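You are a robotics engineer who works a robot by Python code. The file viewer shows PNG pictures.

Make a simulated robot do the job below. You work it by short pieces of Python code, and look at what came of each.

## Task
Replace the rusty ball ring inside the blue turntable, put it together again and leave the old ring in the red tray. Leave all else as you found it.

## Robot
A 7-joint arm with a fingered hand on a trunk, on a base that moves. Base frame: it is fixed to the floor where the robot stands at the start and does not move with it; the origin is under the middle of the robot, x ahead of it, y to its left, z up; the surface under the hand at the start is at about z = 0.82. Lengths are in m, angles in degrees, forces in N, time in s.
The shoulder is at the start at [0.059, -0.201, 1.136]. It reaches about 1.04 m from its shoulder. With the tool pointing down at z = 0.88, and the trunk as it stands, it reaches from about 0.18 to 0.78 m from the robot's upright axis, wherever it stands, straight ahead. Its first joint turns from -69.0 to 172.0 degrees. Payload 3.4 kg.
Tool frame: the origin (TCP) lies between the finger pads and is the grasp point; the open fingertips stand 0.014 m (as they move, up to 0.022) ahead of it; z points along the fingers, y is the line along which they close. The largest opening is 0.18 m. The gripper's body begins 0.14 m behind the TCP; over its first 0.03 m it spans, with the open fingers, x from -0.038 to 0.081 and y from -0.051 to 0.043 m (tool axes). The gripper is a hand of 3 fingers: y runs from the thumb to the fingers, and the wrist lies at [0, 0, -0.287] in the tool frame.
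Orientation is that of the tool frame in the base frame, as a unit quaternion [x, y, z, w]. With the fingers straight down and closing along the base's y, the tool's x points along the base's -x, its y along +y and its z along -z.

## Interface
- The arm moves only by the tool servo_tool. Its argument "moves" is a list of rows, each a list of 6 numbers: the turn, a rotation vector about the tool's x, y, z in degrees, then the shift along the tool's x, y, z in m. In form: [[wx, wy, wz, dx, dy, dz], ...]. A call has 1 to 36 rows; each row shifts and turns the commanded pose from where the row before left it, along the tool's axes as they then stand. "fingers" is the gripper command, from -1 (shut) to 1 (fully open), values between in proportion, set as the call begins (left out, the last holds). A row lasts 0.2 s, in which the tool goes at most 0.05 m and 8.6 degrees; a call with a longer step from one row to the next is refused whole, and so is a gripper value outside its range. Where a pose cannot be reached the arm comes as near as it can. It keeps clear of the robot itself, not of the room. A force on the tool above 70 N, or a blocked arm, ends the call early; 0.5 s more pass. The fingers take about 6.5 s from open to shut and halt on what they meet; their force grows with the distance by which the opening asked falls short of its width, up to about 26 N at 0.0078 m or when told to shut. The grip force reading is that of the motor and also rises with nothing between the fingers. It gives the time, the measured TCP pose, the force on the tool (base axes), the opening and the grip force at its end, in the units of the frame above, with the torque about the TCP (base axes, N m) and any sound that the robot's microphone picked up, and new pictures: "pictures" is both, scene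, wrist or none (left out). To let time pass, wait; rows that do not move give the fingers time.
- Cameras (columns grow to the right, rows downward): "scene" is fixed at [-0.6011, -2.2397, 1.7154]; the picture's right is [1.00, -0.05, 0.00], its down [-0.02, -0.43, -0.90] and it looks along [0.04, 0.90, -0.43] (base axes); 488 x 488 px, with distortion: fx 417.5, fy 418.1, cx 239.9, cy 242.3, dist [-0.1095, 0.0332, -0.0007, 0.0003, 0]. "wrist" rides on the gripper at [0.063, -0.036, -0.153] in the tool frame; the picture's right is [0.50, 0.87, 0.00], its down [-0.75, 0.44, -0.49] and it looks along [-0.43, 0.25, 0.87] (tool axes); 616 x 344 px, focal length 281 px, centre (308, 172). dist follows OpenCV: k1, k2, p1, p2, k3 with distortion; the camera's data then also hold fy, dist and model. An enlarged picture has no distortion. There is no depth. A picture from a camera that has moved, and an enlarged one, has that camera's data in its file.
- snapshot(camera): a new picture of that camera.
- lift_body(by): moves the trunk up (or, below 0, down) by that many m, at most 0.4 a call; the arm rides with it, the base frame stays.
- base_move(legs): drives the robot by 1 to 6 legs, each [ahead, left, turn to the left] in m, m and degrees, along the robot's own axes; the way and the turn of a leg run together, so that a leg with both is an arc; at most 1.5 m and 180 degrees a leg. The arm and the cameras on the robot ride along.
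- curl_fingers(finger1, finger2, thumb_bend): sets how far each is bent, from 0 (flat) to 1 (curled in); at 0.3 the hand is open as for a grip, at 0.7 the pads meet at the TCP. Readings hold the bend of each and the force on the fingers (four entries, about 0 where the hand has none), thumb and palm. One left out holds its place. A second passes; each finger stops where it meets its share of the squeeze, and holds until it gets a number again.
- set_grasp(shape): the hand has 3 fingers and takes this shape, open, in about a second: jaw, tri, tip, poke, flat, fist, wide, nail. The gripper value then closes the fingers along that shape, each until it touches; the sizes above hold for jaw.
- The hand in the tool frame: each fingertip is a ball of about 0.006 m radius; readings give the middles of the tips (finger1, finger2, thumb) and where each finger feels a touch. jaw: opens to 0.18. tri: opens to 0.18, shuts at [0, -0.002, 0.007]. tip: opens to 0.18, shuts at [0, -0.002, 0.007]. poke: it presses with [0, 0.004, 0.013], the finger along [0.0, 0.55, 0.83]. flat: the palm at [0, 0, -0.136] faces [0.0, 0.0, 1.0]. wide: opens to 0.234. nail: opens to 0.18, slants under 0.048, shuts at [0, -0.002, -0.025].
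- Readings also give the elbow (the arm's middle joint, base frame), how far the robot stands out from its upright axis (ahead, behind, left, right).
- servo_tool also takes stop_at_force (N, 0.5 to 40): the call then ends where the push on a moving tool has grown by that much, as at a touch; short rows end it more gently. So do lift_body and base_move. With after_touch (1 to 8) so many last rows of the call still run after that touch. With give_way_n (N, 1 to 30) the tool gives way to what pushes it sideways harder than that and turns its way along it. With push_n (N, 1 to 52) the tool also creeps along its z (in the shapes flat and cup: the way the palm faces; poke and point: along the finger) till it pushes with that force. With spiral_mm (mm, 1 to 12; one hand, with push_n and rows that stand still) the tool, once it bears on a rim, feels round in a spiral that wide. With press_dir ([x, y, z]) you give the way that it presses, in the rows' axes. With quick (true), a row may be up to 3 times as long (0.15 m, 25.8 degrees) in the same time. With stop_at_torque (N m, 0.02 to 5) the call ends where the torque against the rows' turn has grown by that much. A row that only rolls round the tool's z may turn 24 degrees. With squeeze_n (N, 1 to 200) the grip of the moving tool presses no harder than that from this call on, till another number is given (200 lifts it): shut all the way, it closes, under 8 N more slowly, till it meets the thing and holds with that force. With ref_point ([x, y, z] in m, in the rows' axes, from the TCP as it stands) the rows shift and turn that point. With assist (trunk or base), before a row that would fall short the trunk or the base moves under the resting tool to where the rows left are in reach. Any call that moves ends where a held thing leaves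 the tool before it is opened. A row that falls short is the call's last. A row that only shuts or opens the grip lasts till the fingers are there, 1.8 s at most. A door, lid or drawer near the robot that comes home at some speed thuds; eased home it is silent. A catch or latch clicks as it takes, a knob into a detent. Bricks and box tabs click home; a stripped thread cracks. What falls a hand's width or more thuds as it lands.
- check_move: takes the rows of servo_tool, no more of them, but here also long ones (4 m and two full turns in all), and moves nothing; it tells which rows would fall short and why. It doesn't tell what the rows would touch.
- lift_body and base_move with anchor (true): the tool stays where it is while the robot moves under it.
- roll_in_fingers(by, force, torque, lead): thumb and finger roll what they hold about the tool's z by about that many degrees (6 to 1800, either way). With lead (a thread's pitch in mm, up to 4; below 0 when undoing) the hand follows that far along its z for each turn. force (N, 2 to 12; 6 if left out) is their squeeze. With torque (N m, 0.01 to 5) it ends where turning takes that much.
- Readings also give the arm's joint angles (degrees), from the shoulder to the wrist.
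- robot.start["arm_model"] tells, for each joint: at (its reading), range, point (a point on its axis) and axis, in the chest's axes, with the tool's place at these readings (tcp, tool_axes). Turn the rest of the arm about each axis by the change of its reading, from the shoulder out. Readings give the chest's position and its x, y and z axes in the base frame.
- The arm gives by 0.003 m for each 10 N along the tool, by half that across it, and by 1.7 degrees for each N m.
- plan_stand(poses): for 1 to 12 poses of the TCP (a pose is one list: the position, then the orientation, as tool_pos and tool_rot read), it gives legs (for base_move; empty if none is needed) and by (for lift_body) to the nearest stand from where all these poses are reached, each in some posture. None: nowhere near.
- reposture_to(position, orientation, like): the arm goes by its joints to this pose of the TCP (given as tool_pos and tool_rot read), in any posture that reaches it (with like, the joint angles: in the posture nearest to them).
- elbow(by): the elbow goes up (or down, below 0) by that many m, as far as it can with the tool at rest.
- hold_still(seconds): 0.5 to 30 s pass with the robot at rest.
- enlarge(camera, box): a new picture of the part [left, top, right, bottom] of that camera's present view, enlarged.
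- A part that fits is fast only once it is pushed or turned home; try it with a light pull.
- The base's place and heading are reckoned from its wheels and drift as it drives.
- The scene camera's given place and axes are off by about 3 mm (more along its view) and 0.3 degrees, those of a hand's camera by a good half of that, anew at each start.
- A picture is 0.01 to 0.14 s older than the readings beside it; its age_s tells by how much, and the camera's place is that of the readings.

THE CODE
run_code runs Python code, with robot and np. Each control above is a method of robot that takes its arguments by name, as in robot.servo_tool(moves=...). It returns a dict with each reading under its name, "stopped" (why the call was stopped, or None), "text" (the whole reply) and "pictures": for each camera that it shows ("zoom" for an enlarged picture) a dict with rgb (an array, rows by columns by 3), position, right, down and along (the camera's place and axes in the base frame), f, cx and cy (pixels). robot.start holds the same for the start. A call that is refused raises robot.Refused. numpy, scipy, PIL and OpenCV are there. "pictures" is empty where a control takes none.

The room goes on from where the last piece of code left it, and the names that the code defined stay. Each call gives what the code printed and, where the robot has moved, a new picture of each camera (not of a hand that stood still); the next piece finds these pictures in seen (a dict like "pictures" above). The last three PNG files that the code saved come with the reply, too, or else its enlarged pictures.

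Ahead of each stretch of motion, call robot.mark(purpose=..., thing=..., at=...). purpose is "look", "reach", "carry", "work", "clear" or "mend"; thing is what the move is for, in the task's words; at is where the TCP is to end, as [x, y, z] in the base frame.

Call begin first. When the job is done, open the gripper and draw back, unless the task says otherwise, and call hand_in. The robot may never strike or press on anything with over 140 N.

Request:
begin()

```text
The code runs in /workdir/runs/start0.
time: 0.0
tool_pos: [0.4662, -0.1315, 1.0648]
tool_rot: [0.0, 1.0, 0.0, 0.0]
wrist_force: [0.0, 0.5, 0.6]
wrist_torque: [-0.01, 0.01, -0.02]
gripper_width: 0.1797
grip_force: 0.0
shape: jaw
bend: [0.3, 0.3, 0.3]
finger forces: [0.1, 0.0, 0.0, 0.1, 0.1, 0.0]
fingertips: [[0.0824, 0.0477, 0.0066], [-0.0828, 0.0483, 0.0067], [-0.0004, -0.096, 0.0071]]
joint angles: [106.7, 40.9, -68.4, 102.2, -76.5, 115.2, 155.6]
elbow: [0.3622, -0.4285, 1.1947]
trunk travel left (down, up): [-0.244, 0.298]
robot x, y, heading: [-0.0024, -0.003, 0.0]
stands out: [0.58, 0.255, 0.236, 0.516]
chest position: [0.0437, -0.0052, 1.1386]
chest axes: [[0.991, 0.0005, -0.1341], [0.0, 1.0, 0.004], [0.1341, -0.0039, 0.991]]
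at 0 s; pictures: scene, wrist
```

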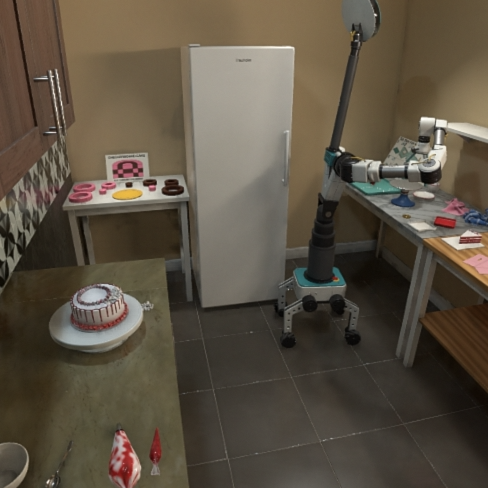

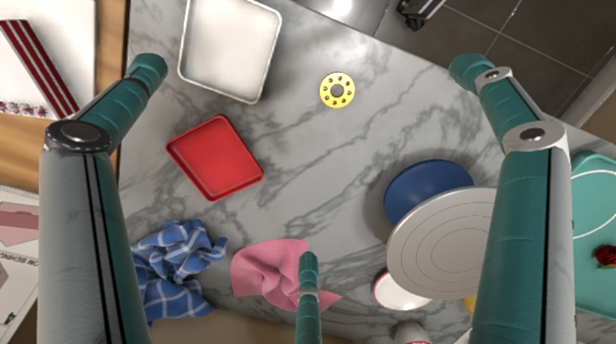

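```python
from PIL import Image
import cv2
print(robot.start.keys())
print(robot.start['arm_model'])
for k,p in robot.start['pictures'].items():
    print(k,{a:b for a,b in p.items() if a!='rgb'})
r=robot.enlarge(camera='scene',box=[360,150,488,270])
Image.fromarray(r['pictures']['zoom']['rgb']).save('a.png')
print(r['text'])
r=robot.enlarge(camera='wrist',box=[350,120,560,340])
Image.fromarray(r['pictures']['zoom']['rgb']).save('b.png')
r=robot.enlarge(camera='wrist',box=[297,50,377,130])
Image.fromarray(r['pictures']['zoom']['rgb']).save('c.png')
print({a:b for a,b in r['pictures']['zoom'].items() if a!='rgb'})
```

```text
dict_keys(['stopped', 'text', 'time', 'tool_pos', 'tool_rot', 'wrist_force', 'wrist_torque', 'gripper_width', 'grip_force', 'shape', 'bend', 'finger forces', 'fingertips', 'joint angles', 'elbow', 'trunk travel left (down, up)', 'robot x, y, heading', 'stands out', 'chest position', 'chest axes', 'pictures', 'arm_model'])
{'at': [106.69, 40.92, -68.38, 102.19, -76.48, 115.24, 155.59], 'range': [[-66.0, 170.0], [-23.0, 147.0], [-147.0, 147.0], [2.0, 144.0], [-164.0, 164.0], [-115.0, 115.0], [-172.0, 172.0]], 'point': [[0.0156, -0.1216, 0.0007], [0.0156, -0.1965, 0.001], [0.099, -0.272, 0.0266], [0.3089, -0.4257, 0.1034], [0.3703, -0.3475, 0.1672], [0.386, -0.1204, 0.2718], [0.3935, -0.1208, 0.2173]], 'axis': [[-0.0005, -1.0, 0.0039], [0.2908, -0.0039, -0.9568], [0.7226, -0.6545, 0.2223], [-0.5014, -0.275, 0.8204], [0.3124, 0.8266, 0.468], [-0.9017, 0.4131, -0.1277], [0.1371, -0.0069, -0.9905]], 'slides': [False, False, False, False, False, False, False], 'tcp': [0.4254, -0.1224, -0.0127], 'tool_axes': [[-0.9906, -0.0002, -0.1371], [0.0008, 1.0, -0.0069], [0.1371, -0.0069, -0.9905]]}
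scene {'position': array([-0.6011, -2.2397,  1.7154]), 'right': array([ 0.9988, -0.0485,  0.    ]), 'down': array([-0.0209, -0.4299, -0.9027]), 'along': array([ 0.0438,  0.9016, -0.4304]), 'f': 417.5, 'cx': 239.9, 'cy': 242.3, 'fy': 418.1, 'dist': array([-0.1095,  0.0332, -0.0007,  0.0003,  0.    ]), 'model': 'radial', 'age_s': 0.055}
wrist {'position': array([ 0.4043, -0.1669,  1.2179]), 'right': array([-4.997e-01,  8.661e-01,  6.000e-04]), 'down': array([0.7547, 0.4351, 0.4912]), 'along': array([ 0.4252,  0.2459, -0.8711]), 'f': 280.8, 'cx': 308.0, 'cy': 172.0, 'age_s': 0.027}
3.55 times; it has an f, cx and cy of its own
{'position': array([ 0.4043, -0.1669,  1.2179]), 'right': array([-4.997e-01,  8.661e-01,  6.000e-04]), 'down': array([0.7547, 0.4351, 0.4912]), 'along': array([ 0.4252,  0.2459, -0.8711]), 'f': 1207.3, 'cx': 183.3, 'cy': 524.6, 'age_s': 0.027}
at 0 s; pictures: a.png, b.png, c.png
```

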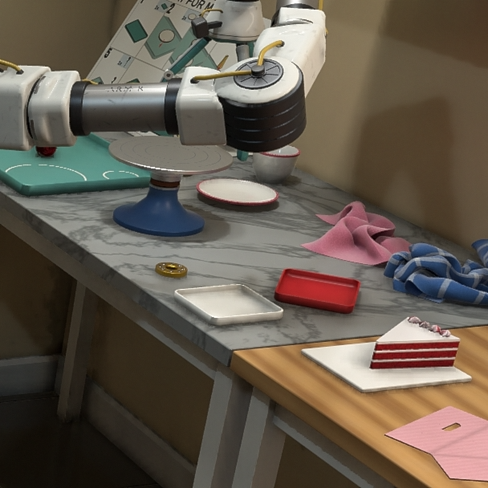

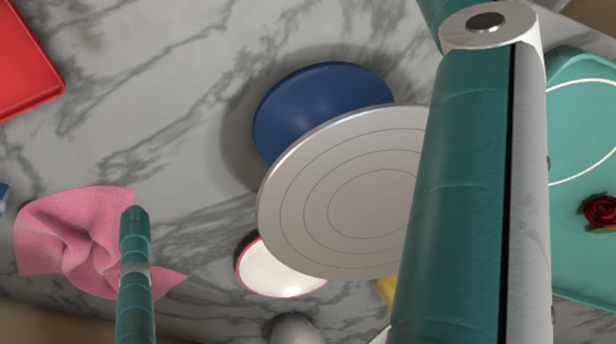

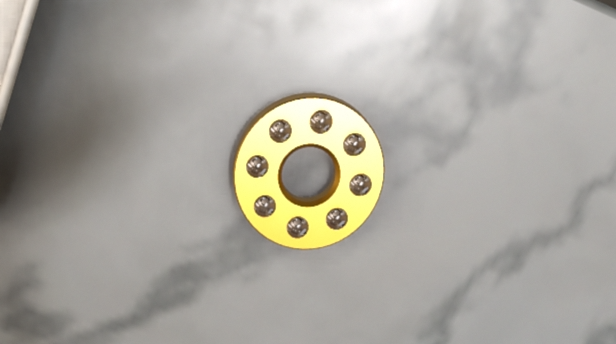

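```python
def up(rgb,s=2):
    return Image.fromarray(rgb).resize((rgb.shape[1]*s,rgb.shape[0]*s),Image.LANCZOS)
Z={}
def zoom(cam,box,name,s=2):
    r=robot.enlarge(camera=cam,box=box)
    p=r['pictures']['zoom']; Z[name]=p
    up(p['rgb'],s).save(name+'.png')
    return p
p=zoom('scene',[382,176,426,220],'s1')
p=zoom('scene',[394,188,414,208],'s2')
p=zoom('scene',[395,205,460,245],'s3')
```

```text
at 0 s; pictures: s1.png, s2.png, s3.png
```

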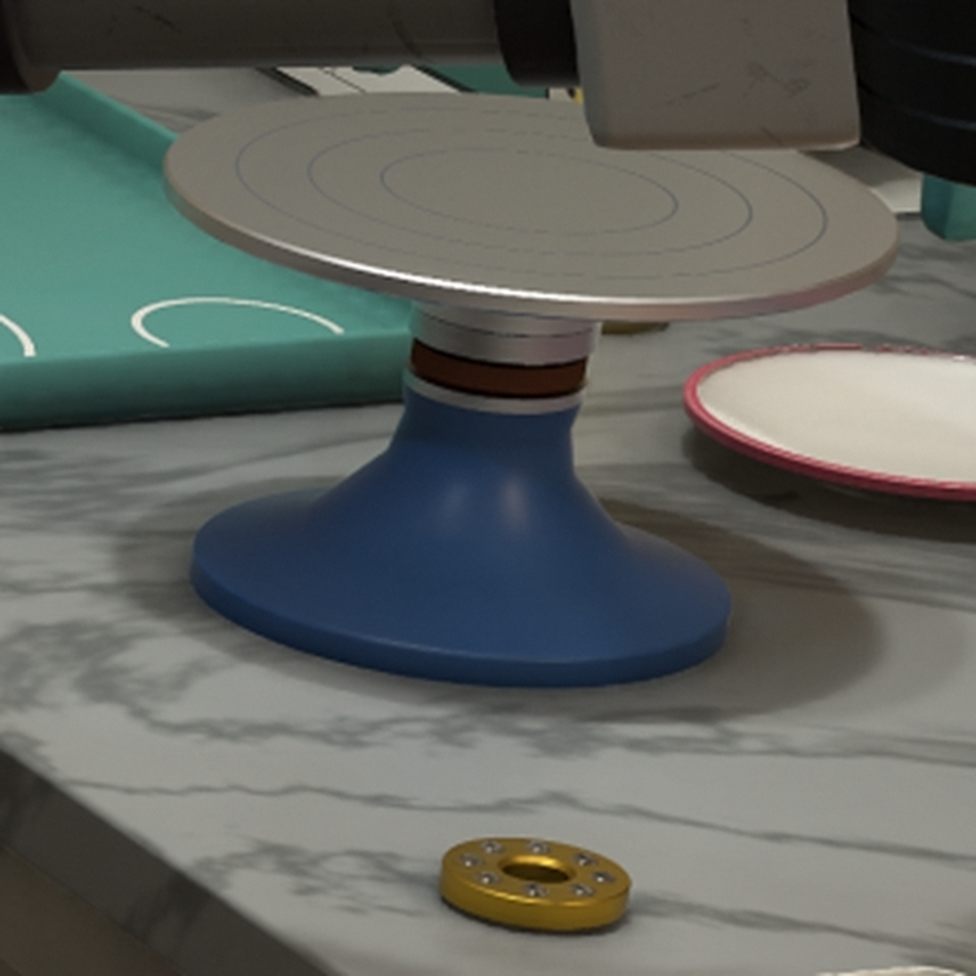

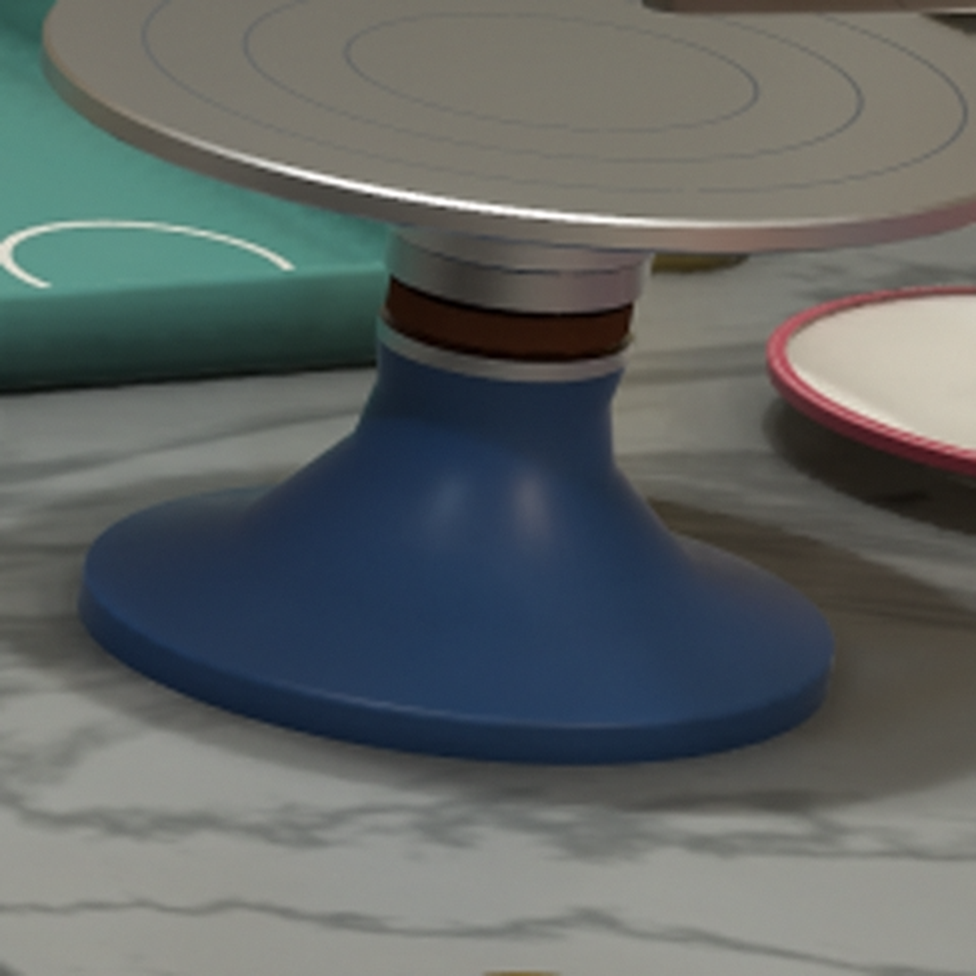

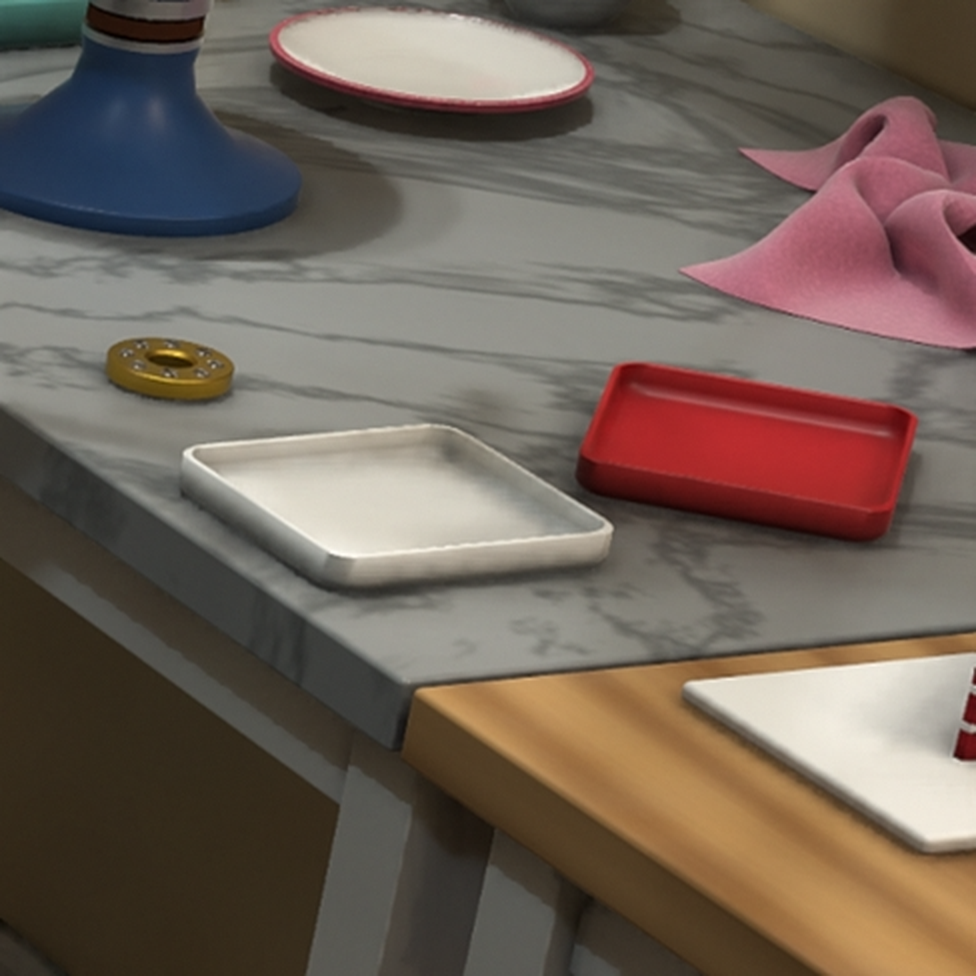

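```python
p=zoom('scene',[378,130,440,192],'s4')
p=zoom('wrist',[375,150,500,310],'w1')
p=zoom('wrist',[150,0,380,210],'w2')
for k in Z: print(k,{a:b for a,b in Z[k].items() if a!='rgb'},Z[k]['rgb'].shape)
```

```text
s1 {'position': array([-0.6011, -2.2397,  1.7154]), 'right': array([ 0.9988, -0.0485,  0.    ]), 'down': array([-0.0209, -0.4299, -0.9027]), 'along': array([ 0.0438,  0.9016, -0.4304]), 'f': 4372.3, 'cx': -1507.4, 'cy': 716.2, 'age_s': 0.055} (488, 488, 3)
s2 {'position': array([-0.6011, -2.2397,  1.7154]), 'right': array([ 0.9988, -0.0485,  0.    ]), 'down': array([-0.0209, -0.4299, -0.9027]), 'along': array([ 0.0438,  0.9016, -0.4304]), 'f': 6098.2, 'cx': -2195.5, 'cy': 901.4, 'age_s': 0.055} (488, 488, 3)
s3 {'position': array([-0.6011, -2.2397,  1.7154]), 'right': array([ 0.9988, -0.0485,  0.    ]), 'down': array([-0.0209, -0.4299, -0.9027]), 'along': array([ 0.0438,  0.9016, -0.4304]), 'f': 2933.3, 'cx': -1105.8, 'cy': 368.4, 'age_s': 0.055} (488, 488, 3)
s4 {'position': array([-0.6011, -2.2397,  1.7154]), 'right': array([ 0.9988, -0.0485,  0.    ]), 'down': array([-0.0209, -0.4299, -0.9027]), 'along': array([ 0.0438,  0.9016, -0.4304]), 'f': 3057.1, 'cx': -1024.4, 'cy': 853.3, 'age_s': 0.055} (488, 488, 3)
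w1 {'position': array([ 0.4043, -0.1669,  1.2179]), 'right': array([-4.997e-01,  8.661e-01,  6.000e-04]), 'down': array([0.7547, 0.4351, 0.4912]), 'along': array([ 0.4252,  0.2459, -0.8711]), 'f': 603.7, 'cx': 29.6, 'cy': 47.3, 'age_s': 0.027} (344, 616, 3)
w2 {'position': array([ 0.4043, -0.1669,  1.2179]), 'right': array([-4.997e-01,  8.661e-01,  6.000e-04]), 'down': array([0.7547, 0.4351, 0.4912]), 'along': array([ 0.4252,  0.2459, -0.8711]), 'f': 459.9, 'cx': 378.4, 'cy': 281.8, 'age_s': 0.027} (344, 616, 3)
at 0 s; pictures: s4.png, w1.png, w2.png
```

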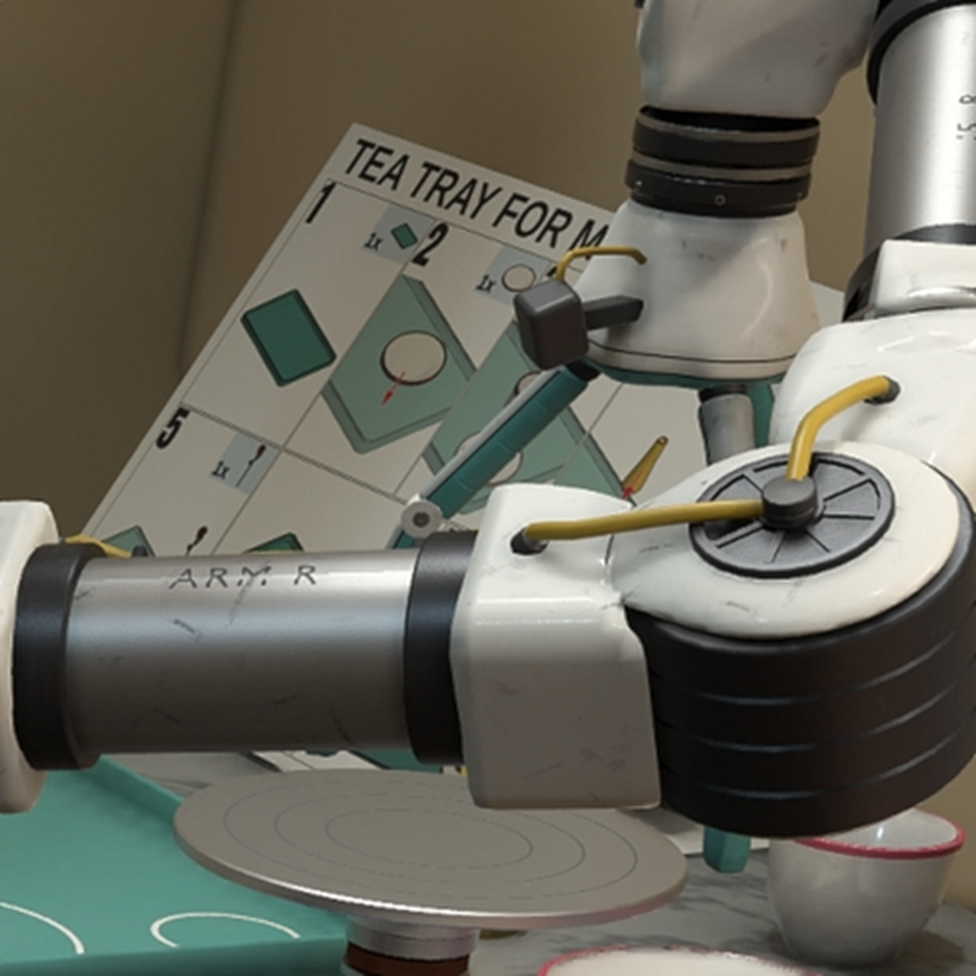

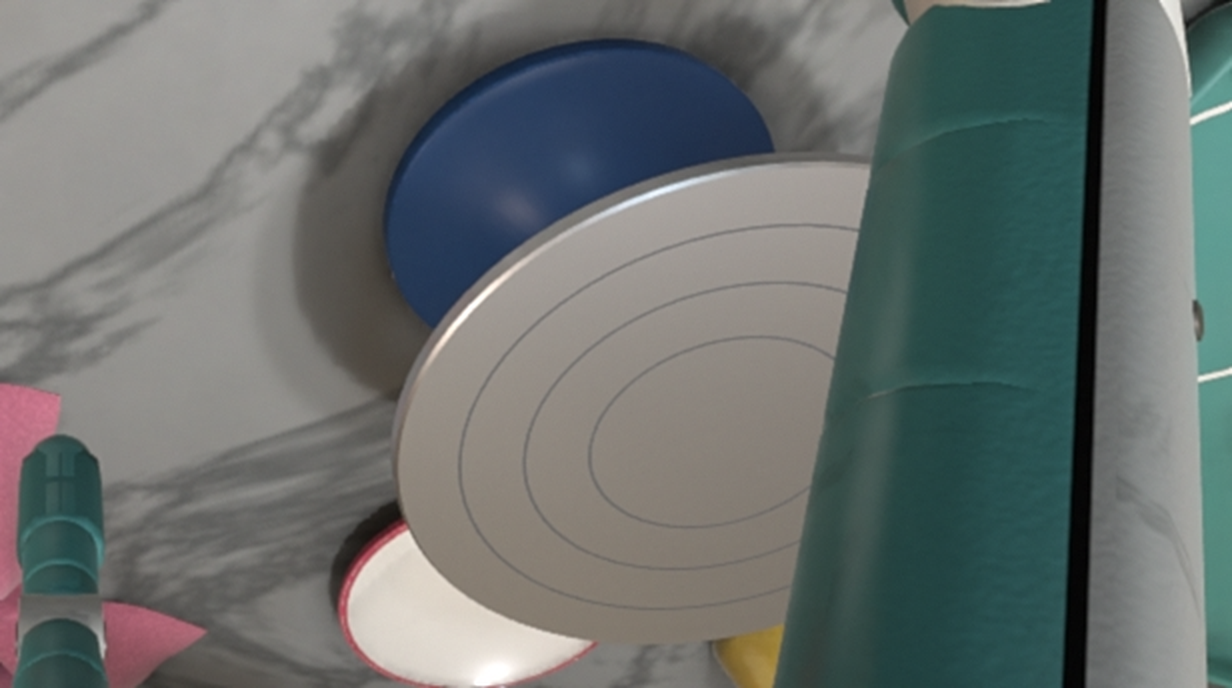

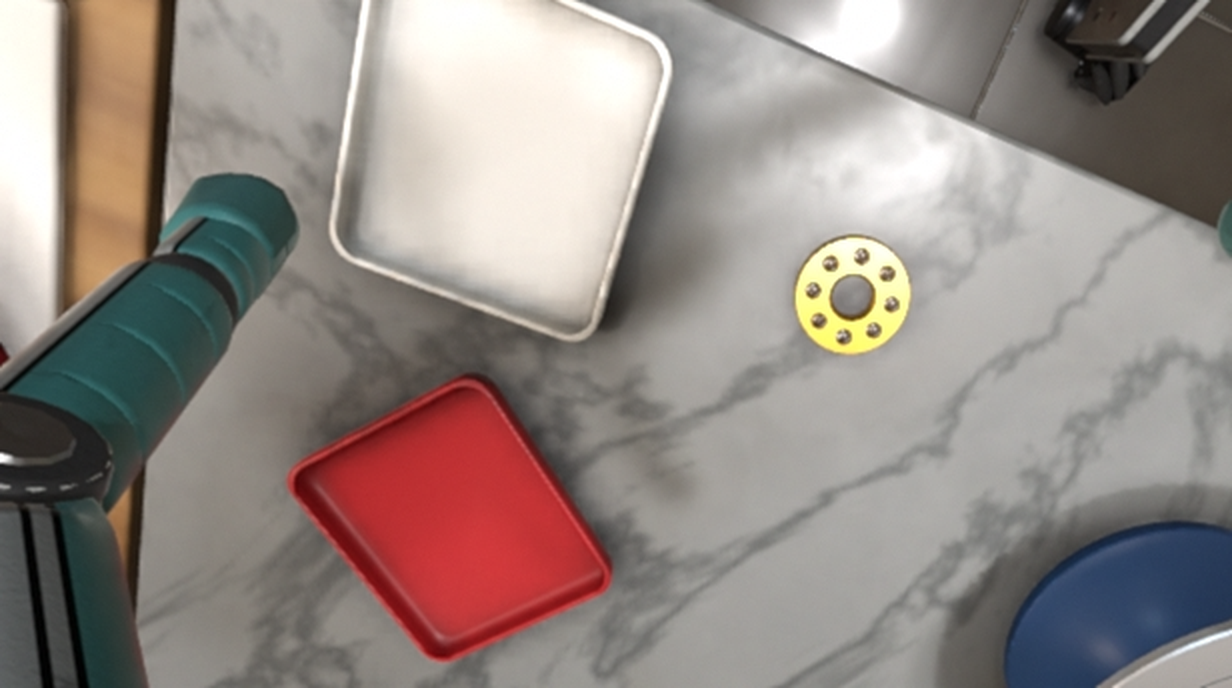

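```python
from scipy.optimize import least_squares
from scipy.spatial.transform import Rotation as Rot
def ray(p,u,v,s=2):
    u=(u+0.5)/s-0.5; v=(v+0.5)/s-0.5
    d=p['along']+p['right']*(u-p['cx'])/p['f']+p['down']*(v-p['cy'])/p['f']
    return np.array(p['position']),d/np.linalg.norm(d)
def onz(p,u,v,z,s=2):
    o,d=ray(p,u,v,s); return o+d*(z-o[2])/d[2]
def proj(p,X,s=2):
    X=np.atleast_2d(X)-p['position']
    zz=X@p['along']
    return np.stack([((X@p['right'])/zz*p['f']+p['cx']+.5)*s-.5,((X@p['down'])/zz*p['f']+p['cy']+.5)*s-.5],1)
def tri(*rs):
    A=np.zeros((3,3));b=np.zeros(3)
    for o,d in rs:
        M=np.eye(3)-np.outer(d,d);A+=M;b+=M@o
    X=np.linalg.solve(A,b)
    return X,[np.linalg.norm(np.cross(X-o,d)) for o,d in rs]
print('ring top',tri(ray(Z['s1'],536,869),ray(Z['w2'],853,297)))
print('plate centre',tri(ray(Z['s1'],530,191),ray(Z['w1'],724,434)))
print('table corner',tri(ray(Z['s3'],412,686)  ,ray(Z['w2'],853,297)))
def circ(P):
    P=np.array(P)[:,:2]
    r=least_squares(lambda q:np.hypot(*(P-q[:2]).T)-q[2],[*P.mean(0),0.05]);return r.x,np.abs(r.fun).max()
pw=[(398,470),(410,530),(470,600),(560,632),(660,642),(760,630),(420,375),(480,296),(560,235),(660,188),(760,166),(860,166)]
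ps=[(166,160),(200,120),(300,96),(400,93),(550,104),(850,175),(897,225),(850,272),(750,297),(650,301),(500,291),(350,264),(230,221)]
for z in [0.92,0.93,0.94,0.95,0.96]:
    print(z,circ([onz(Z['w1'],*a,z) for a in pw]),circ([onz(Z['s1'],*a,z) for a in ps]))
bw=[(386,230),(400,175),(450,107),(520,60),(610,39),(700,58),(750,100),(773,148),(400,295),(430,325)]
bs=[(193,585),(230,620),(300,652),(400,677),(530,688),(650,679),(710,655),(727,635)]
for z in [0.81,0.82,0.83]:
    print(z,circ([onz(Z['w1'],*a,z) for a in bw]),circ([onz(Z['s1'],*a,z) for a in bs]))
for n,a,b in [('red',(622,364),(612,580)),('red',(917,412),(440,660)),('red',(888,515),(290,480)),('red',(579,455),(476,375)),('white',(440,424),(590,336)),('white',(612,528),(336,252)),('white',(183,452),(668,52))]:
    print(n,tri(ray(Z['s3'],*a),ray(Z['w2'],*b)))
```

```text
ring top (array([ 0.46350931, -0.08823685,  0.83524364]), [np.float64(0.0011597000451108387), np.float64(0.001159700045110846)])
plate centre (array([0.53553527, 0.13635123, 0.95420737]), [np.float64(0.0011226274725332137), np.float64(0.0011226274725329958)])
table corner (array([ 0.53252285, -0.08435992,  0.6952943 ]), [np.float64(0.055047271620132926), np.float64(0.05504727162013274)])
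0.92 (array([0.55196969, 0.1755734 , 0.10852144]), np.float64(0.0010997389547780234)) (array([0.58570452, 0.24047821, 0.10336828]), np.float64(0.003519381674890451))
0.93 (array([0.54701267, 0.16407715, 0.10487856]), np.float64(0.001062822575294331)) (array([0.57078367, 0.20929669, 0.1020687 ]), np.float64(0.0034751349858302694))
0.94 (array([0.54205565, 0.15258089, 0.10123568]), np.float64(0.0010259061956907622)) (array([0.55586282, 0.17811516, 0.10076912]), np.float64(0.003430888295360701))
0.95 (array([0.53709863, 0.14108464, 0.0975928 ]), np.float64(0.0009889898162342703)) (array([0.54094197, 0.14693364, 0.09946955]), np.float64(0.0033866416065076593))
0.96 (array([0.53214161, 0.12958839, 0.09394992]), np.float64(0.0009520734364168587)) (array([0.52602112, 0.11575212, 0.09816997]), np.float64(0.0033423949170550415))
0.81 (array([0.54514876, 0.15932676, 0.07818812]), np.float64(0.0012157452747982994)) (array([0.56077663, 0.18745803, 0.07568566]), np.float64(0.0009769306694819985))
0.82 (array([0.54169573, 0.15132905, 0.07627128]), np.float64(0.0011859402905876754)) (array([0.54794389, 0.16065045, 0.07484973]), np.float64(0.0009661406235846326))
0.83 (array([0.53824271, 0.14333134, 0.07435443]), np.float64(0.0011561353072432196)) (array([0.53511115, 0.13384287, 0.07401379]), np.float64(0.0009553505795134865))
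red (array([ 0.63338209, -0.1163799 ,  0.84008593]), [np.float64(0.002324331060694991), np.float64(0.002324331060694982)])
red (array([ 0.72276744, -0.17137994,  0.83854356]), [np.float64(0.004462120988749068), np.float64(0.004462120988748666)])
red (array([ 0.66180515, -0.26543288,  0.83714112]), [np.float64(0.0034388751597831404), np.float64(0.0034388751597831595)])
red (array([ 0.57026626, -0.20966392,  0.84125005]), [np.float64(0.0020830806132683217), np.float64(0.002083080613268408)])
white (array([ 0.53146504, -0.17516398,  0.84090005]), [np.float64(0.002325260254155339), np.float64(0.0023252602541550976)])
white (array([ 0.55098074, -0.27631397,  0.84000866]), [np.float64(0.0017702018048612583), np.float64(0.0017702018048613)])
white (array([ 0.42297321, -0.19394248,  0.8396187 ]), [np.float64(0.0010818306901829405), np.float64(0.0010818306901828581)])
at 0 s; pictures: none, as the robot has not moved
```

```python
# heights of stack front edges from the scene zoom
C=np.array([0.538,0.141])
def front(p,u,v,r,C=C):
    o,d=ray(p,u,v)
    a=d[:2]@d[:2]; b=2*d[:2]@(o[:2]-C); c=(o[:2]-C)@(o[:2]-C)-r*r
    t=(-b-np.sqrt(max(b*b-4*a*c,0)))/(2*a); return o+t*d
def side(p,u,v,C=C):
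    o,d=ray(p,u,v); t=((C-o[:2])@d[:2])/(d[:2]@d[:2]); X=o+t*d
    return np.round([np.cross(d[:2]/np.linalg.norm(d[:2]),X[:2]-C),X[2]],4)
for n,a,b in [('hub',(392,240),(652,262)),('mid',(388,268),(642,290)),('ring',(386,300),(633,322)),('lowwash',(378,330),(629,355)),('plate',(42,50),(42,50))]:
    print(n,side(Z['s2'],*a),side(Z['s2'],*b))
for n,a,r in [('line',(520,269),.025),('mid bottom',(516,311),.025),('ring bottom',(510,357),.0235),('wash top',(508,361),.025),('wash bottom',(505,379),.025),('base bottom',(470,758),.075),('base lip',(474,720),.075),('plate top',(540,208),.097),('plate bot',(537,240),.097)]:
    print(n,front(Z['s2'],*a,r).round(4))
rp=[(795,297),(853,354),(911,297),(853,239),(812,338),(894,338)]
print(circ([onz(Z['w2'],*a,0.835) for a in rp]))
print(circ([onz(Z['w2'],*a,0.835) for a in [(830,297),(853,320),(876,297),(853,274)]]))
def topview(p,z,x0,x1,y0,y1,res=0.001):
    xs=np.arange(x1,x0,-res); ys=np.arange(y1,y0,-res)
    G=np.stack(np.meshgrid(xs,ys,indexing='ij'),-1).reshape(-1,2)
    uv=proj(p,np.c_[G,np.full(len(G),z)],1).reshape(len(xs),len(ys),2).astype(np.float32)
    im=cv2.remap(p['rgb'],uv[...,0],uv[...,1],cv2.INTER_CUBIC)
    return im
def grid(im,x0,x1,y0,y1,res,step):
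    im=im.copy()
    for x in np.arange(np.ceil(x0/step)*step,x1,step):
        v=int(round((x1-x)/res)); cv2.line(im,(0,v),(im.shape[1],v),(0,255,255),1); cv2.putText(im,'%.2f'%x,(0,v-2),0,0.4,(255,255,0))
    for y in np.arange(np.ceil(y0/step)*step,y1,step):
        u=int(round((y1-y)/res)); cv2.line(im,(u,0),(u,im.shape[0]),(0,255,255),1); cv2.putText(im,'%.2f'%y,(u+2,12),0,0.4,(255,255,0))
    return im
a=(0.3,1.05,-0.45,0.55)
W0=robot.start['pictures']['wrist']
Image.fromarray(grid(topview(W0,0.825,*a),*a,0.001,0.1)).save('t1.png')
S0=robot.enlarge(camera='scene',box=[360,160,488,260])['pictures']['zoom']
Image.fromarray(grid(topview(S0,0.825,*a),*a,0.001,0.1)).save('t2.png')
```

```text
hub [0.0242 0.913 ] [-0.0265  0.9147]
mid [0.024  0.9069] [-0.0256  0.9085]
ring [0.0233 0.9   ] [-0.025   0.9014]
lowwash [0.0238 0.8933] [-0.0254  0.8943]
plate [0.0987 0.9462] [0.0987 0.9462]
line [0.5285 0.1179 0.9175]
mid bottom [0.5292 0.1176 0.9085]
ring bottom [0.5303 0.1188 0.8981]
wash top [0.5294 0.1175 0.8977]
wash bottom [0.5294 0.1175 0.8937]
base bottom [0.5137 0.07   0.8282]
base lip [0.5132 0.0702 0.8365]
plate top [0.4989 0.0522 0.9524]
plate bot [0.4994 0.052  0.9458]
(array([ 0.46283556, -0.08715681,  0.02364743]), np.float64(0.0005449421324207407))
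(array([ 0.46258818, -0.08764629,  0.00938897]), np.float64(5.75567641382356e-05))
at 0 s; pictures: t1.png, t2.png
```

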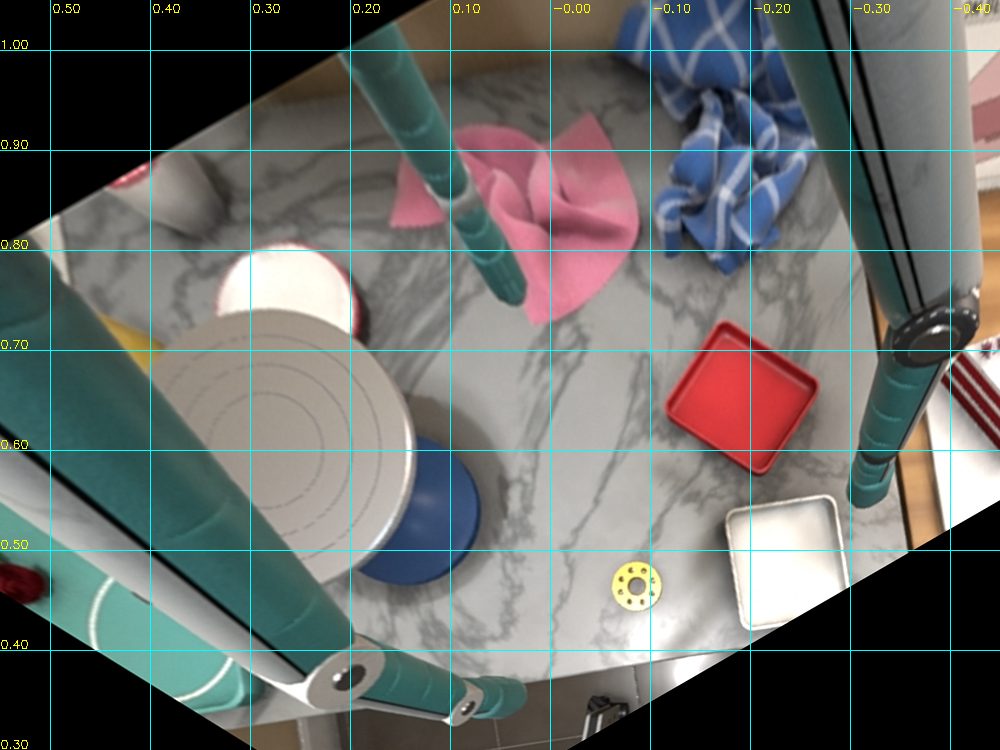

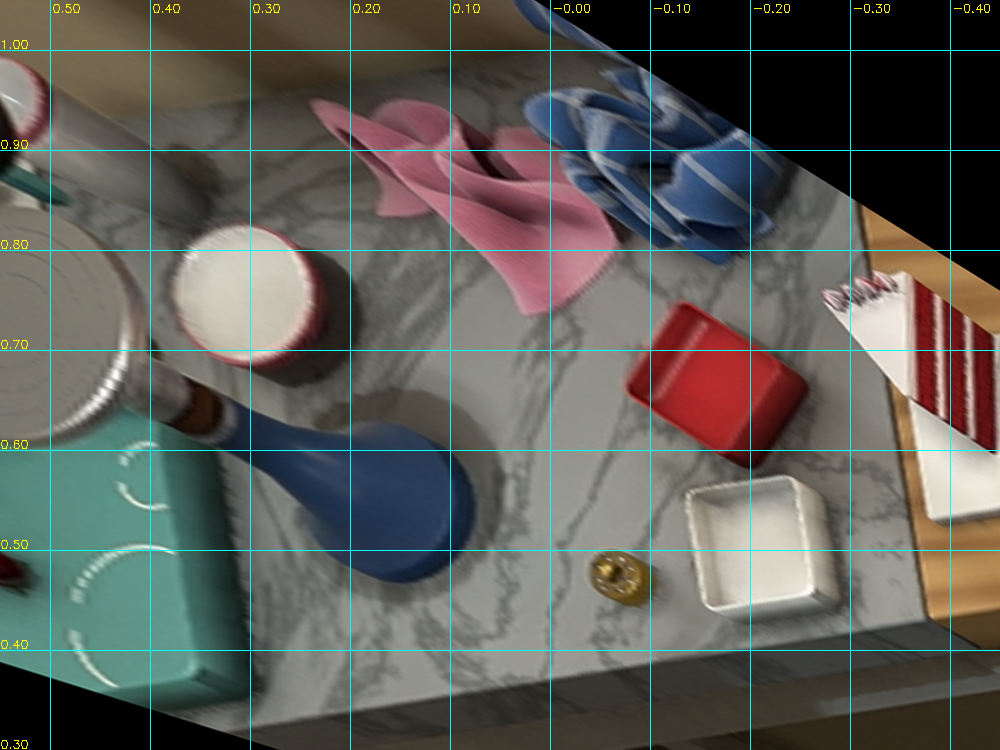

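```python
st={'r':robot.start}
def pose():
    return np.array(st['r']['tool_pos']),Rot.from_quat(st['r']['tool_rot'])
def Rdown(yaw): return Rot.from_euler('z',yaw,degrees=True)*Rot.from_quat([0,1,0,0])
def rows_for(wps,step=0.035,ang=7.5,start=None):
    p,R=start or pose(); rows=[]
    for w in wps:
        q=np.array(w[0],float); Q=w[1] if w[1] is not None else R
        s=w[2] if len(w)>2 else step
        rv=(R.inv()*Q).as_rotvec()
        n=max(1,int(np.ceil(np.linalg.norm(q-p)/s-1e-6)),int(np.ceil(np.degrees(np.linalg.norm(rv))/ang)))
        for i in range(n):
            Ri=R*Rot.from_rotvec(rv*i/n)
            rows.append([*np.degrees(rv/n),*Ri.inv().apply((q-p)/n)])
        p,R=q,Q
    return [[float(x) for x in r] for r in rows]
def show(r):
    st['r']=r
    print(r['text']); return r
p0,R0=pose()
def fingerpt(p,u,v,angdeg,off=0,s=1,P=None):
    pp,RR=P or pose()
    o,d=ray(p,u,v,s); o=RR.inv().apply(o-pp); d=RR.inv().apply(d)
    a=np.radians(angdeg); e=np.array([np.cos(a),np.sin(a),0]); n=np.array([-np.sin(a),np.cos(a),0])
    n*=np.sign(o@n)
    X=o+d*(off-o@n)/(d@n); return round(X@e,4),round(X[2],4)
print('f1 knuckle',fingerpt(W0,532,134,30,0.009),'2nd',fingerpt(W0,491,74,30,0.007),'tip',fingerpt(W0,465,68,30,0))
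print('thumb knuckle',fingerpt(W0,78,132,-90,0.009),'tip',fingerpt(W0,151,68,-90,0))
for yaw in [0,40]:
    rows=rows_for([([0.537,0.14,1.03],Rdown(yaw)),([0.537,0.14,0.94],None),([0.537,0.14,1.05],None),([0.61,-0.015,1.02],None),([0.61,-0.015,0.85],None),([0.463,-0.088,0.83],None),([0.647,-0.19,0.84],None),([0.487,-0.235,0.84],None)],step=0.3,ang=90)
    print(robot.check_move(moves=rows))
```

```text
f1 knuckle (np.float64(0.0726), np.float64(-0.0849)) 2nd (np.float64(0.0886), np.float64(-0.0366)) tip (np.float64(0.0938), np.float64(-0.0008))
thumb knuckle (np.float64(0.0736), np.float64(-0.0846)) tip (np.float64(0.0936), np.float64(0.0003))
{'stopped': None, 'text': 'every row is in reach\nfingertips at the last pose, as now bent (base frame): [[0.404, -0.185, 0.834], [0.57, -0.185, 0.834], [0.487, -0.329, 0.834]]', 'every row is in reach': '', 'fingertips at the last pose, as now bent (base frame)': [[0.404, -0.185, 0.834], [0.57, -0.185, 0.834], [0.487, -0.329, 0.834]], 'pictures': {}}
{'stopped': None, 'text': 'every row is in reach\nfingertips at the last pose, as now bent (base frame): [[0.392, -0.25, 0.834], [0.52, -0.143, 0.834], [0.549, -0.307, 0.834]]', 'every row is in reach': '', 'fingertips at the last pose, as now bent (base frame)': [[0.392, -0.25, 0.834], [0.52, -0.143, 0.834], [0.549, -0.307, 0.834]], 'pictures': {}}
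at 0 s; pictures: scene, wrist
```

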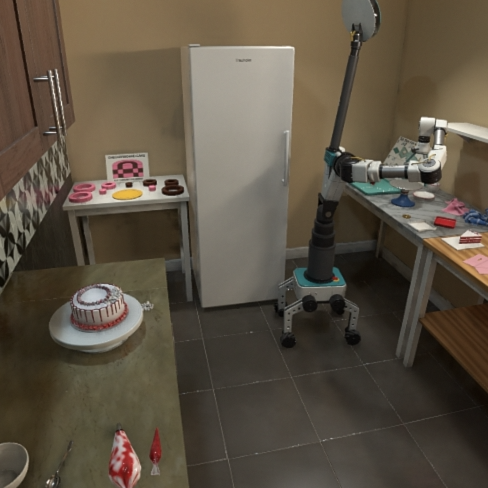

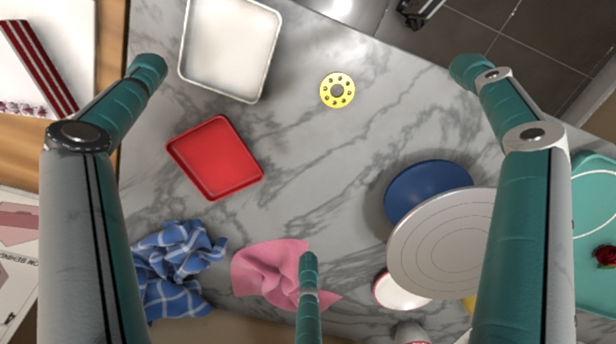

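```python
p=zoom('scene',[390,90,488,200],'s5')
print(robot.check_move(moves=[[0,0,90,0.05,0,0.05]])['text'])
```

```text
would fall short: row 1 (row 1: joint 3, 7 at its end (1 is at the shoulder); short by 0.039 m and 49.0 degrees; another posture of the arm reaches the last pose; with assist the robot looks for a place from which the rows are in reach)
fingertips at the last pose, as now bent (base frame): [[0.464, -0.047, 1.009], [0.464, -0.213, 1.009], [0.32, -0.13, 1.009]]
at 0 s; pictures: scene, wrist, s5.png
```

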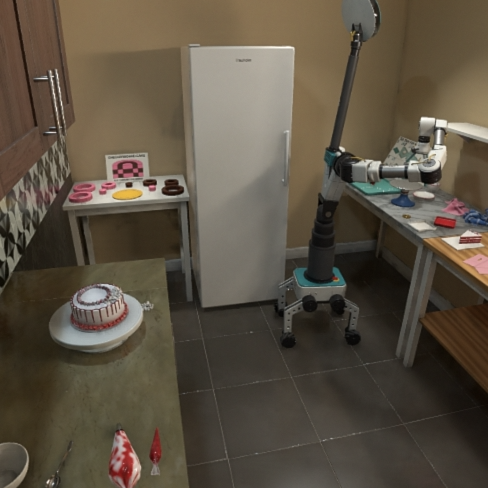

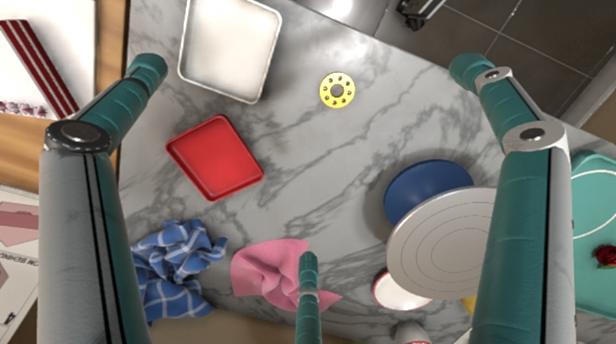

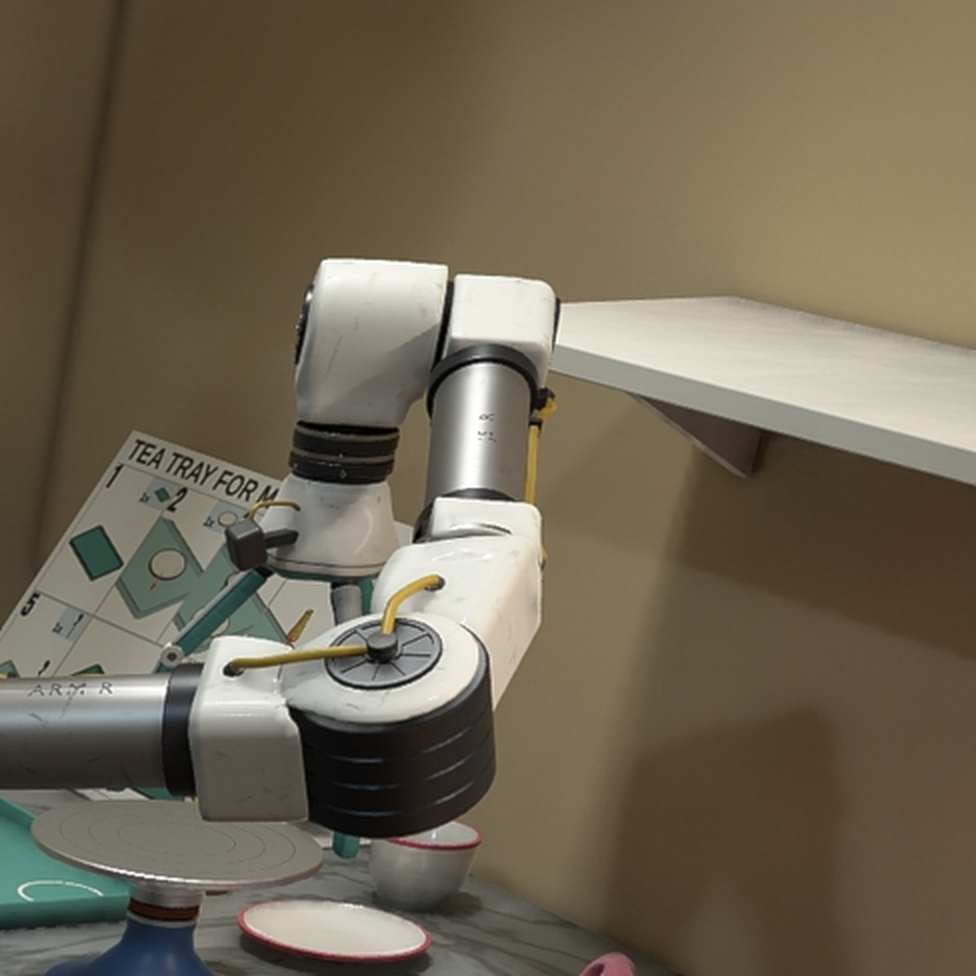

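```python
p=Z['s5']
a,b=onz(p,480,872,0.825),onz(p,660,965,0.825);print(a,b)
n=np.cross(b-a,[0,0,1]);n/=np.linalg.norm(n)
for off in [0,0.03]:
  for uv in [(730,296),(976,348),(752,477)]:
    o,d=ray(p,*uv);X=o+d*((a+[off,0,0]-o)@n)/(d@n);print(X)
    if uv[0]==730: zs=X[2]
  print('front',onz(p,555,345,zs),onz(p,976,460,zs))
```

```text
[0.94046513 0.43773362 0.825     ] [0.96523891 0.20813435 0.825     ]
[0.95495289 0.30346346 1.30500345]
[0.98139384 0.05841311 1.30970148]
[0.96217436 0.23653609 1.18813751]
front [0.72315614 0.11002434 1.30500345] [ 0.77106416 -0.27282251  1.30500345]
[0.98045554 0.34514418 1.29827733]
[1.00732983 0.09607762 1.30305236]
[0.98779536 0.27711991 1.17949604]
front [0.7448598  0.14853472 1.29827733] [ 0.793553   -0.24058673  1.29827733]
at 0 s; pictures: none, as the robot has not moved
```

```python
AM=robot.start['arm_model']
def fk(r):
    q=np.array(r['joint angles'])-AM['at']; R=Rot.identity(); t=np.zeros(3); out=[]
    Cx=np.array(r['chest axes']).T; c=np.array(r['chest position'])
    for i in range(7):
        pt=R.apply(AM['point'][i])+t; ax=R.apply(AM['axis'][i]); out.append((Cx@pt+c,Cx@ax))
        Ri=Rot.from_rotvec(ax*np.radians(q[i])); t=Ri.apply(t-pt)+pt; R=Ri*R
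    return out
w,ax=fk(robot.start)[5]
print(w,ax,[ (L,proj(Z['s5'],w-ax*L).round()) for L in (0,0.1,0.12,0.14)])
def housing():
    w,ax=fk(st['r'])[5]; return (w-ax*0.12).round(3)
def brief(r):
    st['r']=r
    print({k:r[k] for k in r if k not in ('pictures','text','stands out','chest axes','trunk travel left (down, up)','chest position')},'housing',housing()); return r
YAW=40
robot.mark(purpose='reach',thing='plate of the blue turntable',at=[0.537,0.14,0.94])
brief(robot.set_grasp(shape='wide'))
rows=rows_for([([0.522,0.085,1.03],Rdown(34)),([0.537,0.14,0.995],Rdown(YAW),0.025)])
print(robot.check_move(moves=rows)['text'])
r=brief(robot.servo_tool(moves=rows))
```

```text
[ 0.46261316 -0.12624106  1.35562728] [-0.91083506  0.41286496 -0.00444981] [(0, array([[352., 331.]])), (0.1, array([[534., 341.]])), (0.12, array([[572., 343.]])), (0.14, array([[609., 345.]]))]
{'stopped': None, 'time': 0.9, 'tool_pos': [0.4664, -0.1316, 1.0646], 'tool_rot': [0.0, 1.0, 0.0, -0.001], 'wrist_force': [0.5, -0.8, -0.6], 'wrist_torque': [-0.03, 0.02, 0.0], 'gripper_width': 0.2336, 'grip_force': 0.0, 'shape': 'wide', 'bend': [0.11, 0.11, 0.31], 'finger forces': [0.1, 0.0, 0.1, 0.0, 0.0, 0.0], 'fingertips': [[0.1068, 0.0621, -0.0099], [-0.107, 0.0622, -0.0098], [0.0001, -0.124, -0.0092]], 'joint angles': [106.6, 41.0, -68.4, 102.1, -76.5, 115.2, 155.5], 'elbow': [0.3629, -0.4314, 1.1998], 'robot x, y, heading': [-0.0024, -0.003, 0.0]} housing [ 0.573 -0.177  1.355]
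every row is in reach
fingertips at the last pose, as now bent (base frame): [[0.415, 0.121, 1.007], [0.579, 0.258, 1.007], [0.616, 0.047, 1.006]]
{'stopped': None, 'time': 4.2, 'tool_pos': [0.5362, 0.141, 0.9948], 'tool_rot': [-0.341, 0.94, -0.002, 0.002], 'wrist_force': [0.9, 0.7, -0.2], 'wrist_torque': [-0.02, -0.01, -0.01], 'gripper_width': 0.233, 'grip_force': 0.1, 'shape': 'wide', 'bend': [0.11, 0.11, 0.31], 'finger forces': [0.0, 0.1, 0.0, 0.0, 0.0, 0.0], 'fingertips': [[0.1068, 0.0621, -0.0099], [-0.107, 0.0622, -0.0098], [0.0005, -0.1249, -0.0095]], 'joint angles': [113.2, 4.2, -90.1, 71.4, -75.8, 95.9, 118.0], 'elbow': [0.433, -0.1957, 1.2433], "joints allow a turn about the tool's z of": [80.0, -290.0], 'robot x, y, heading': [-0.0024, -0.003, 0.0]} housing [0.643 0.102 1.286]
at 4 s; pictures: scene, wrist
```

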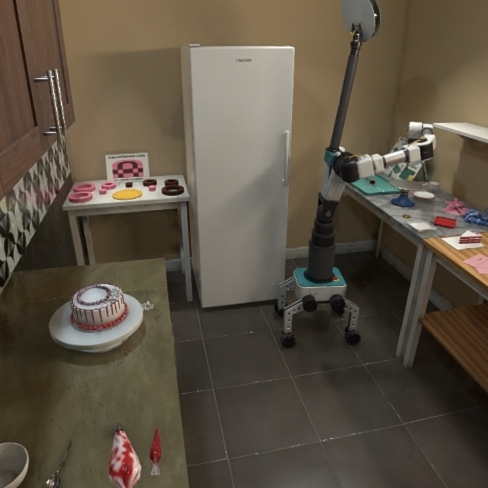

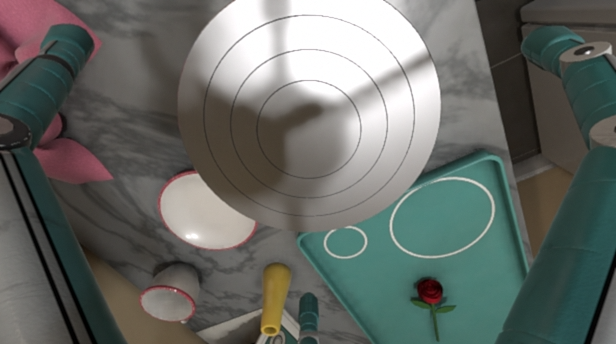

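```python
from scipy.ndimage import map_coordinates, gaussian_filter
p=zoom('wrist',[170,0,450,240],'w3')
def radial(p,c,z,r0,r1,mode='dark',angs=np.arange(0,360,6),chan=None,sig=0.7):
    g=p['rgb'].astype(float); g=g.mean(2) if chan is None else g@np.array(chan,float)
    g=gaussian_filter(g,sig); rs=np.linspace(r0,r1,160); out=[]
    for a in np.radians(angs):
        X=np.c_[c[0]+rs*np.cos(a),c[1]+rs*np.sin(a),np.full(len(rs),z)]
        uv=proj(p,X,1)
        if uv.min()<2 or uv[:,0].max()>g.shape[1]-3 or uv[:,1].max()>g.shape[0]-3: continue
        v=map_coordinates(g,[uv[:,1],uv[:,0]],order=3)
        if mode=='dark': s=gaussian_filter(v,20)-v
        elif mode=='edge': s=np.abs(np.gradient(v))
        elif mode=='fall': s=-np.gradient(v)
        else: s=np.gradient(v)
        i=np.argmax(s[4:-4])+4; out.append(uv[i])
    return np.array(out)
def rcirc(p,uv,z):
    P=np.array([onz(p,*a,z,1) for a in uv])[:,:2]
    r=least_squares(lambda q:np.hypot(*(P-q[:2]).T)-q[2],circ(P)[0],loss='cauchy',f_scale=0.0003)
    return r.x.round(4),round(float(np.median(np.abs(r.fun))),5)
for z in [0.948,0.951,0.954,0.957]:
    print(z,[rcirc(Z[k],radial(Z[k],[0.537,0.139],0.952,0.033,0.046),z) for k in ('w1','w3')],rcirc(p,radial(p,[0.537,0.139],0.952,0.09,0.104,'edge'),z))
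p=zoom('scene',[378,160,432,214],'s6')
```

```text
0.948 [(array([0.5388, 0.1443, 0.0396]), 4e-05), (array([0.5398, 0.1471, 0.0393]), 6e-05)] (array([0.5399, 0.1471, 0.0974]), 0.00016)
0.951 [(array([0.5373, 0.1408, 0.0391]), 4e-05), (array([0.5394, 0.146 , 0.0387]), 6e-05)] (array([0.5395, 0.146 , 0.0959]), 0.00016)
0.954 [(array([0.5359, 0.1374, 0.0387]), 4e-05), (array([0.539 , 0.1449, 0.0381]), 6e-05)] (array([0.5391, 0.1449, 0.0944]), 0.00016)
0.957 [(array([0.5344, 0.1339, 0.0382]), 4e-05), (array([0.5386, 0.1438, 0.0375]), 6e-05)] (array([0.5387, 0.1438, 0.093 ]), 0.00015)
at 4 s; pictures: w3.png, s6.png
```

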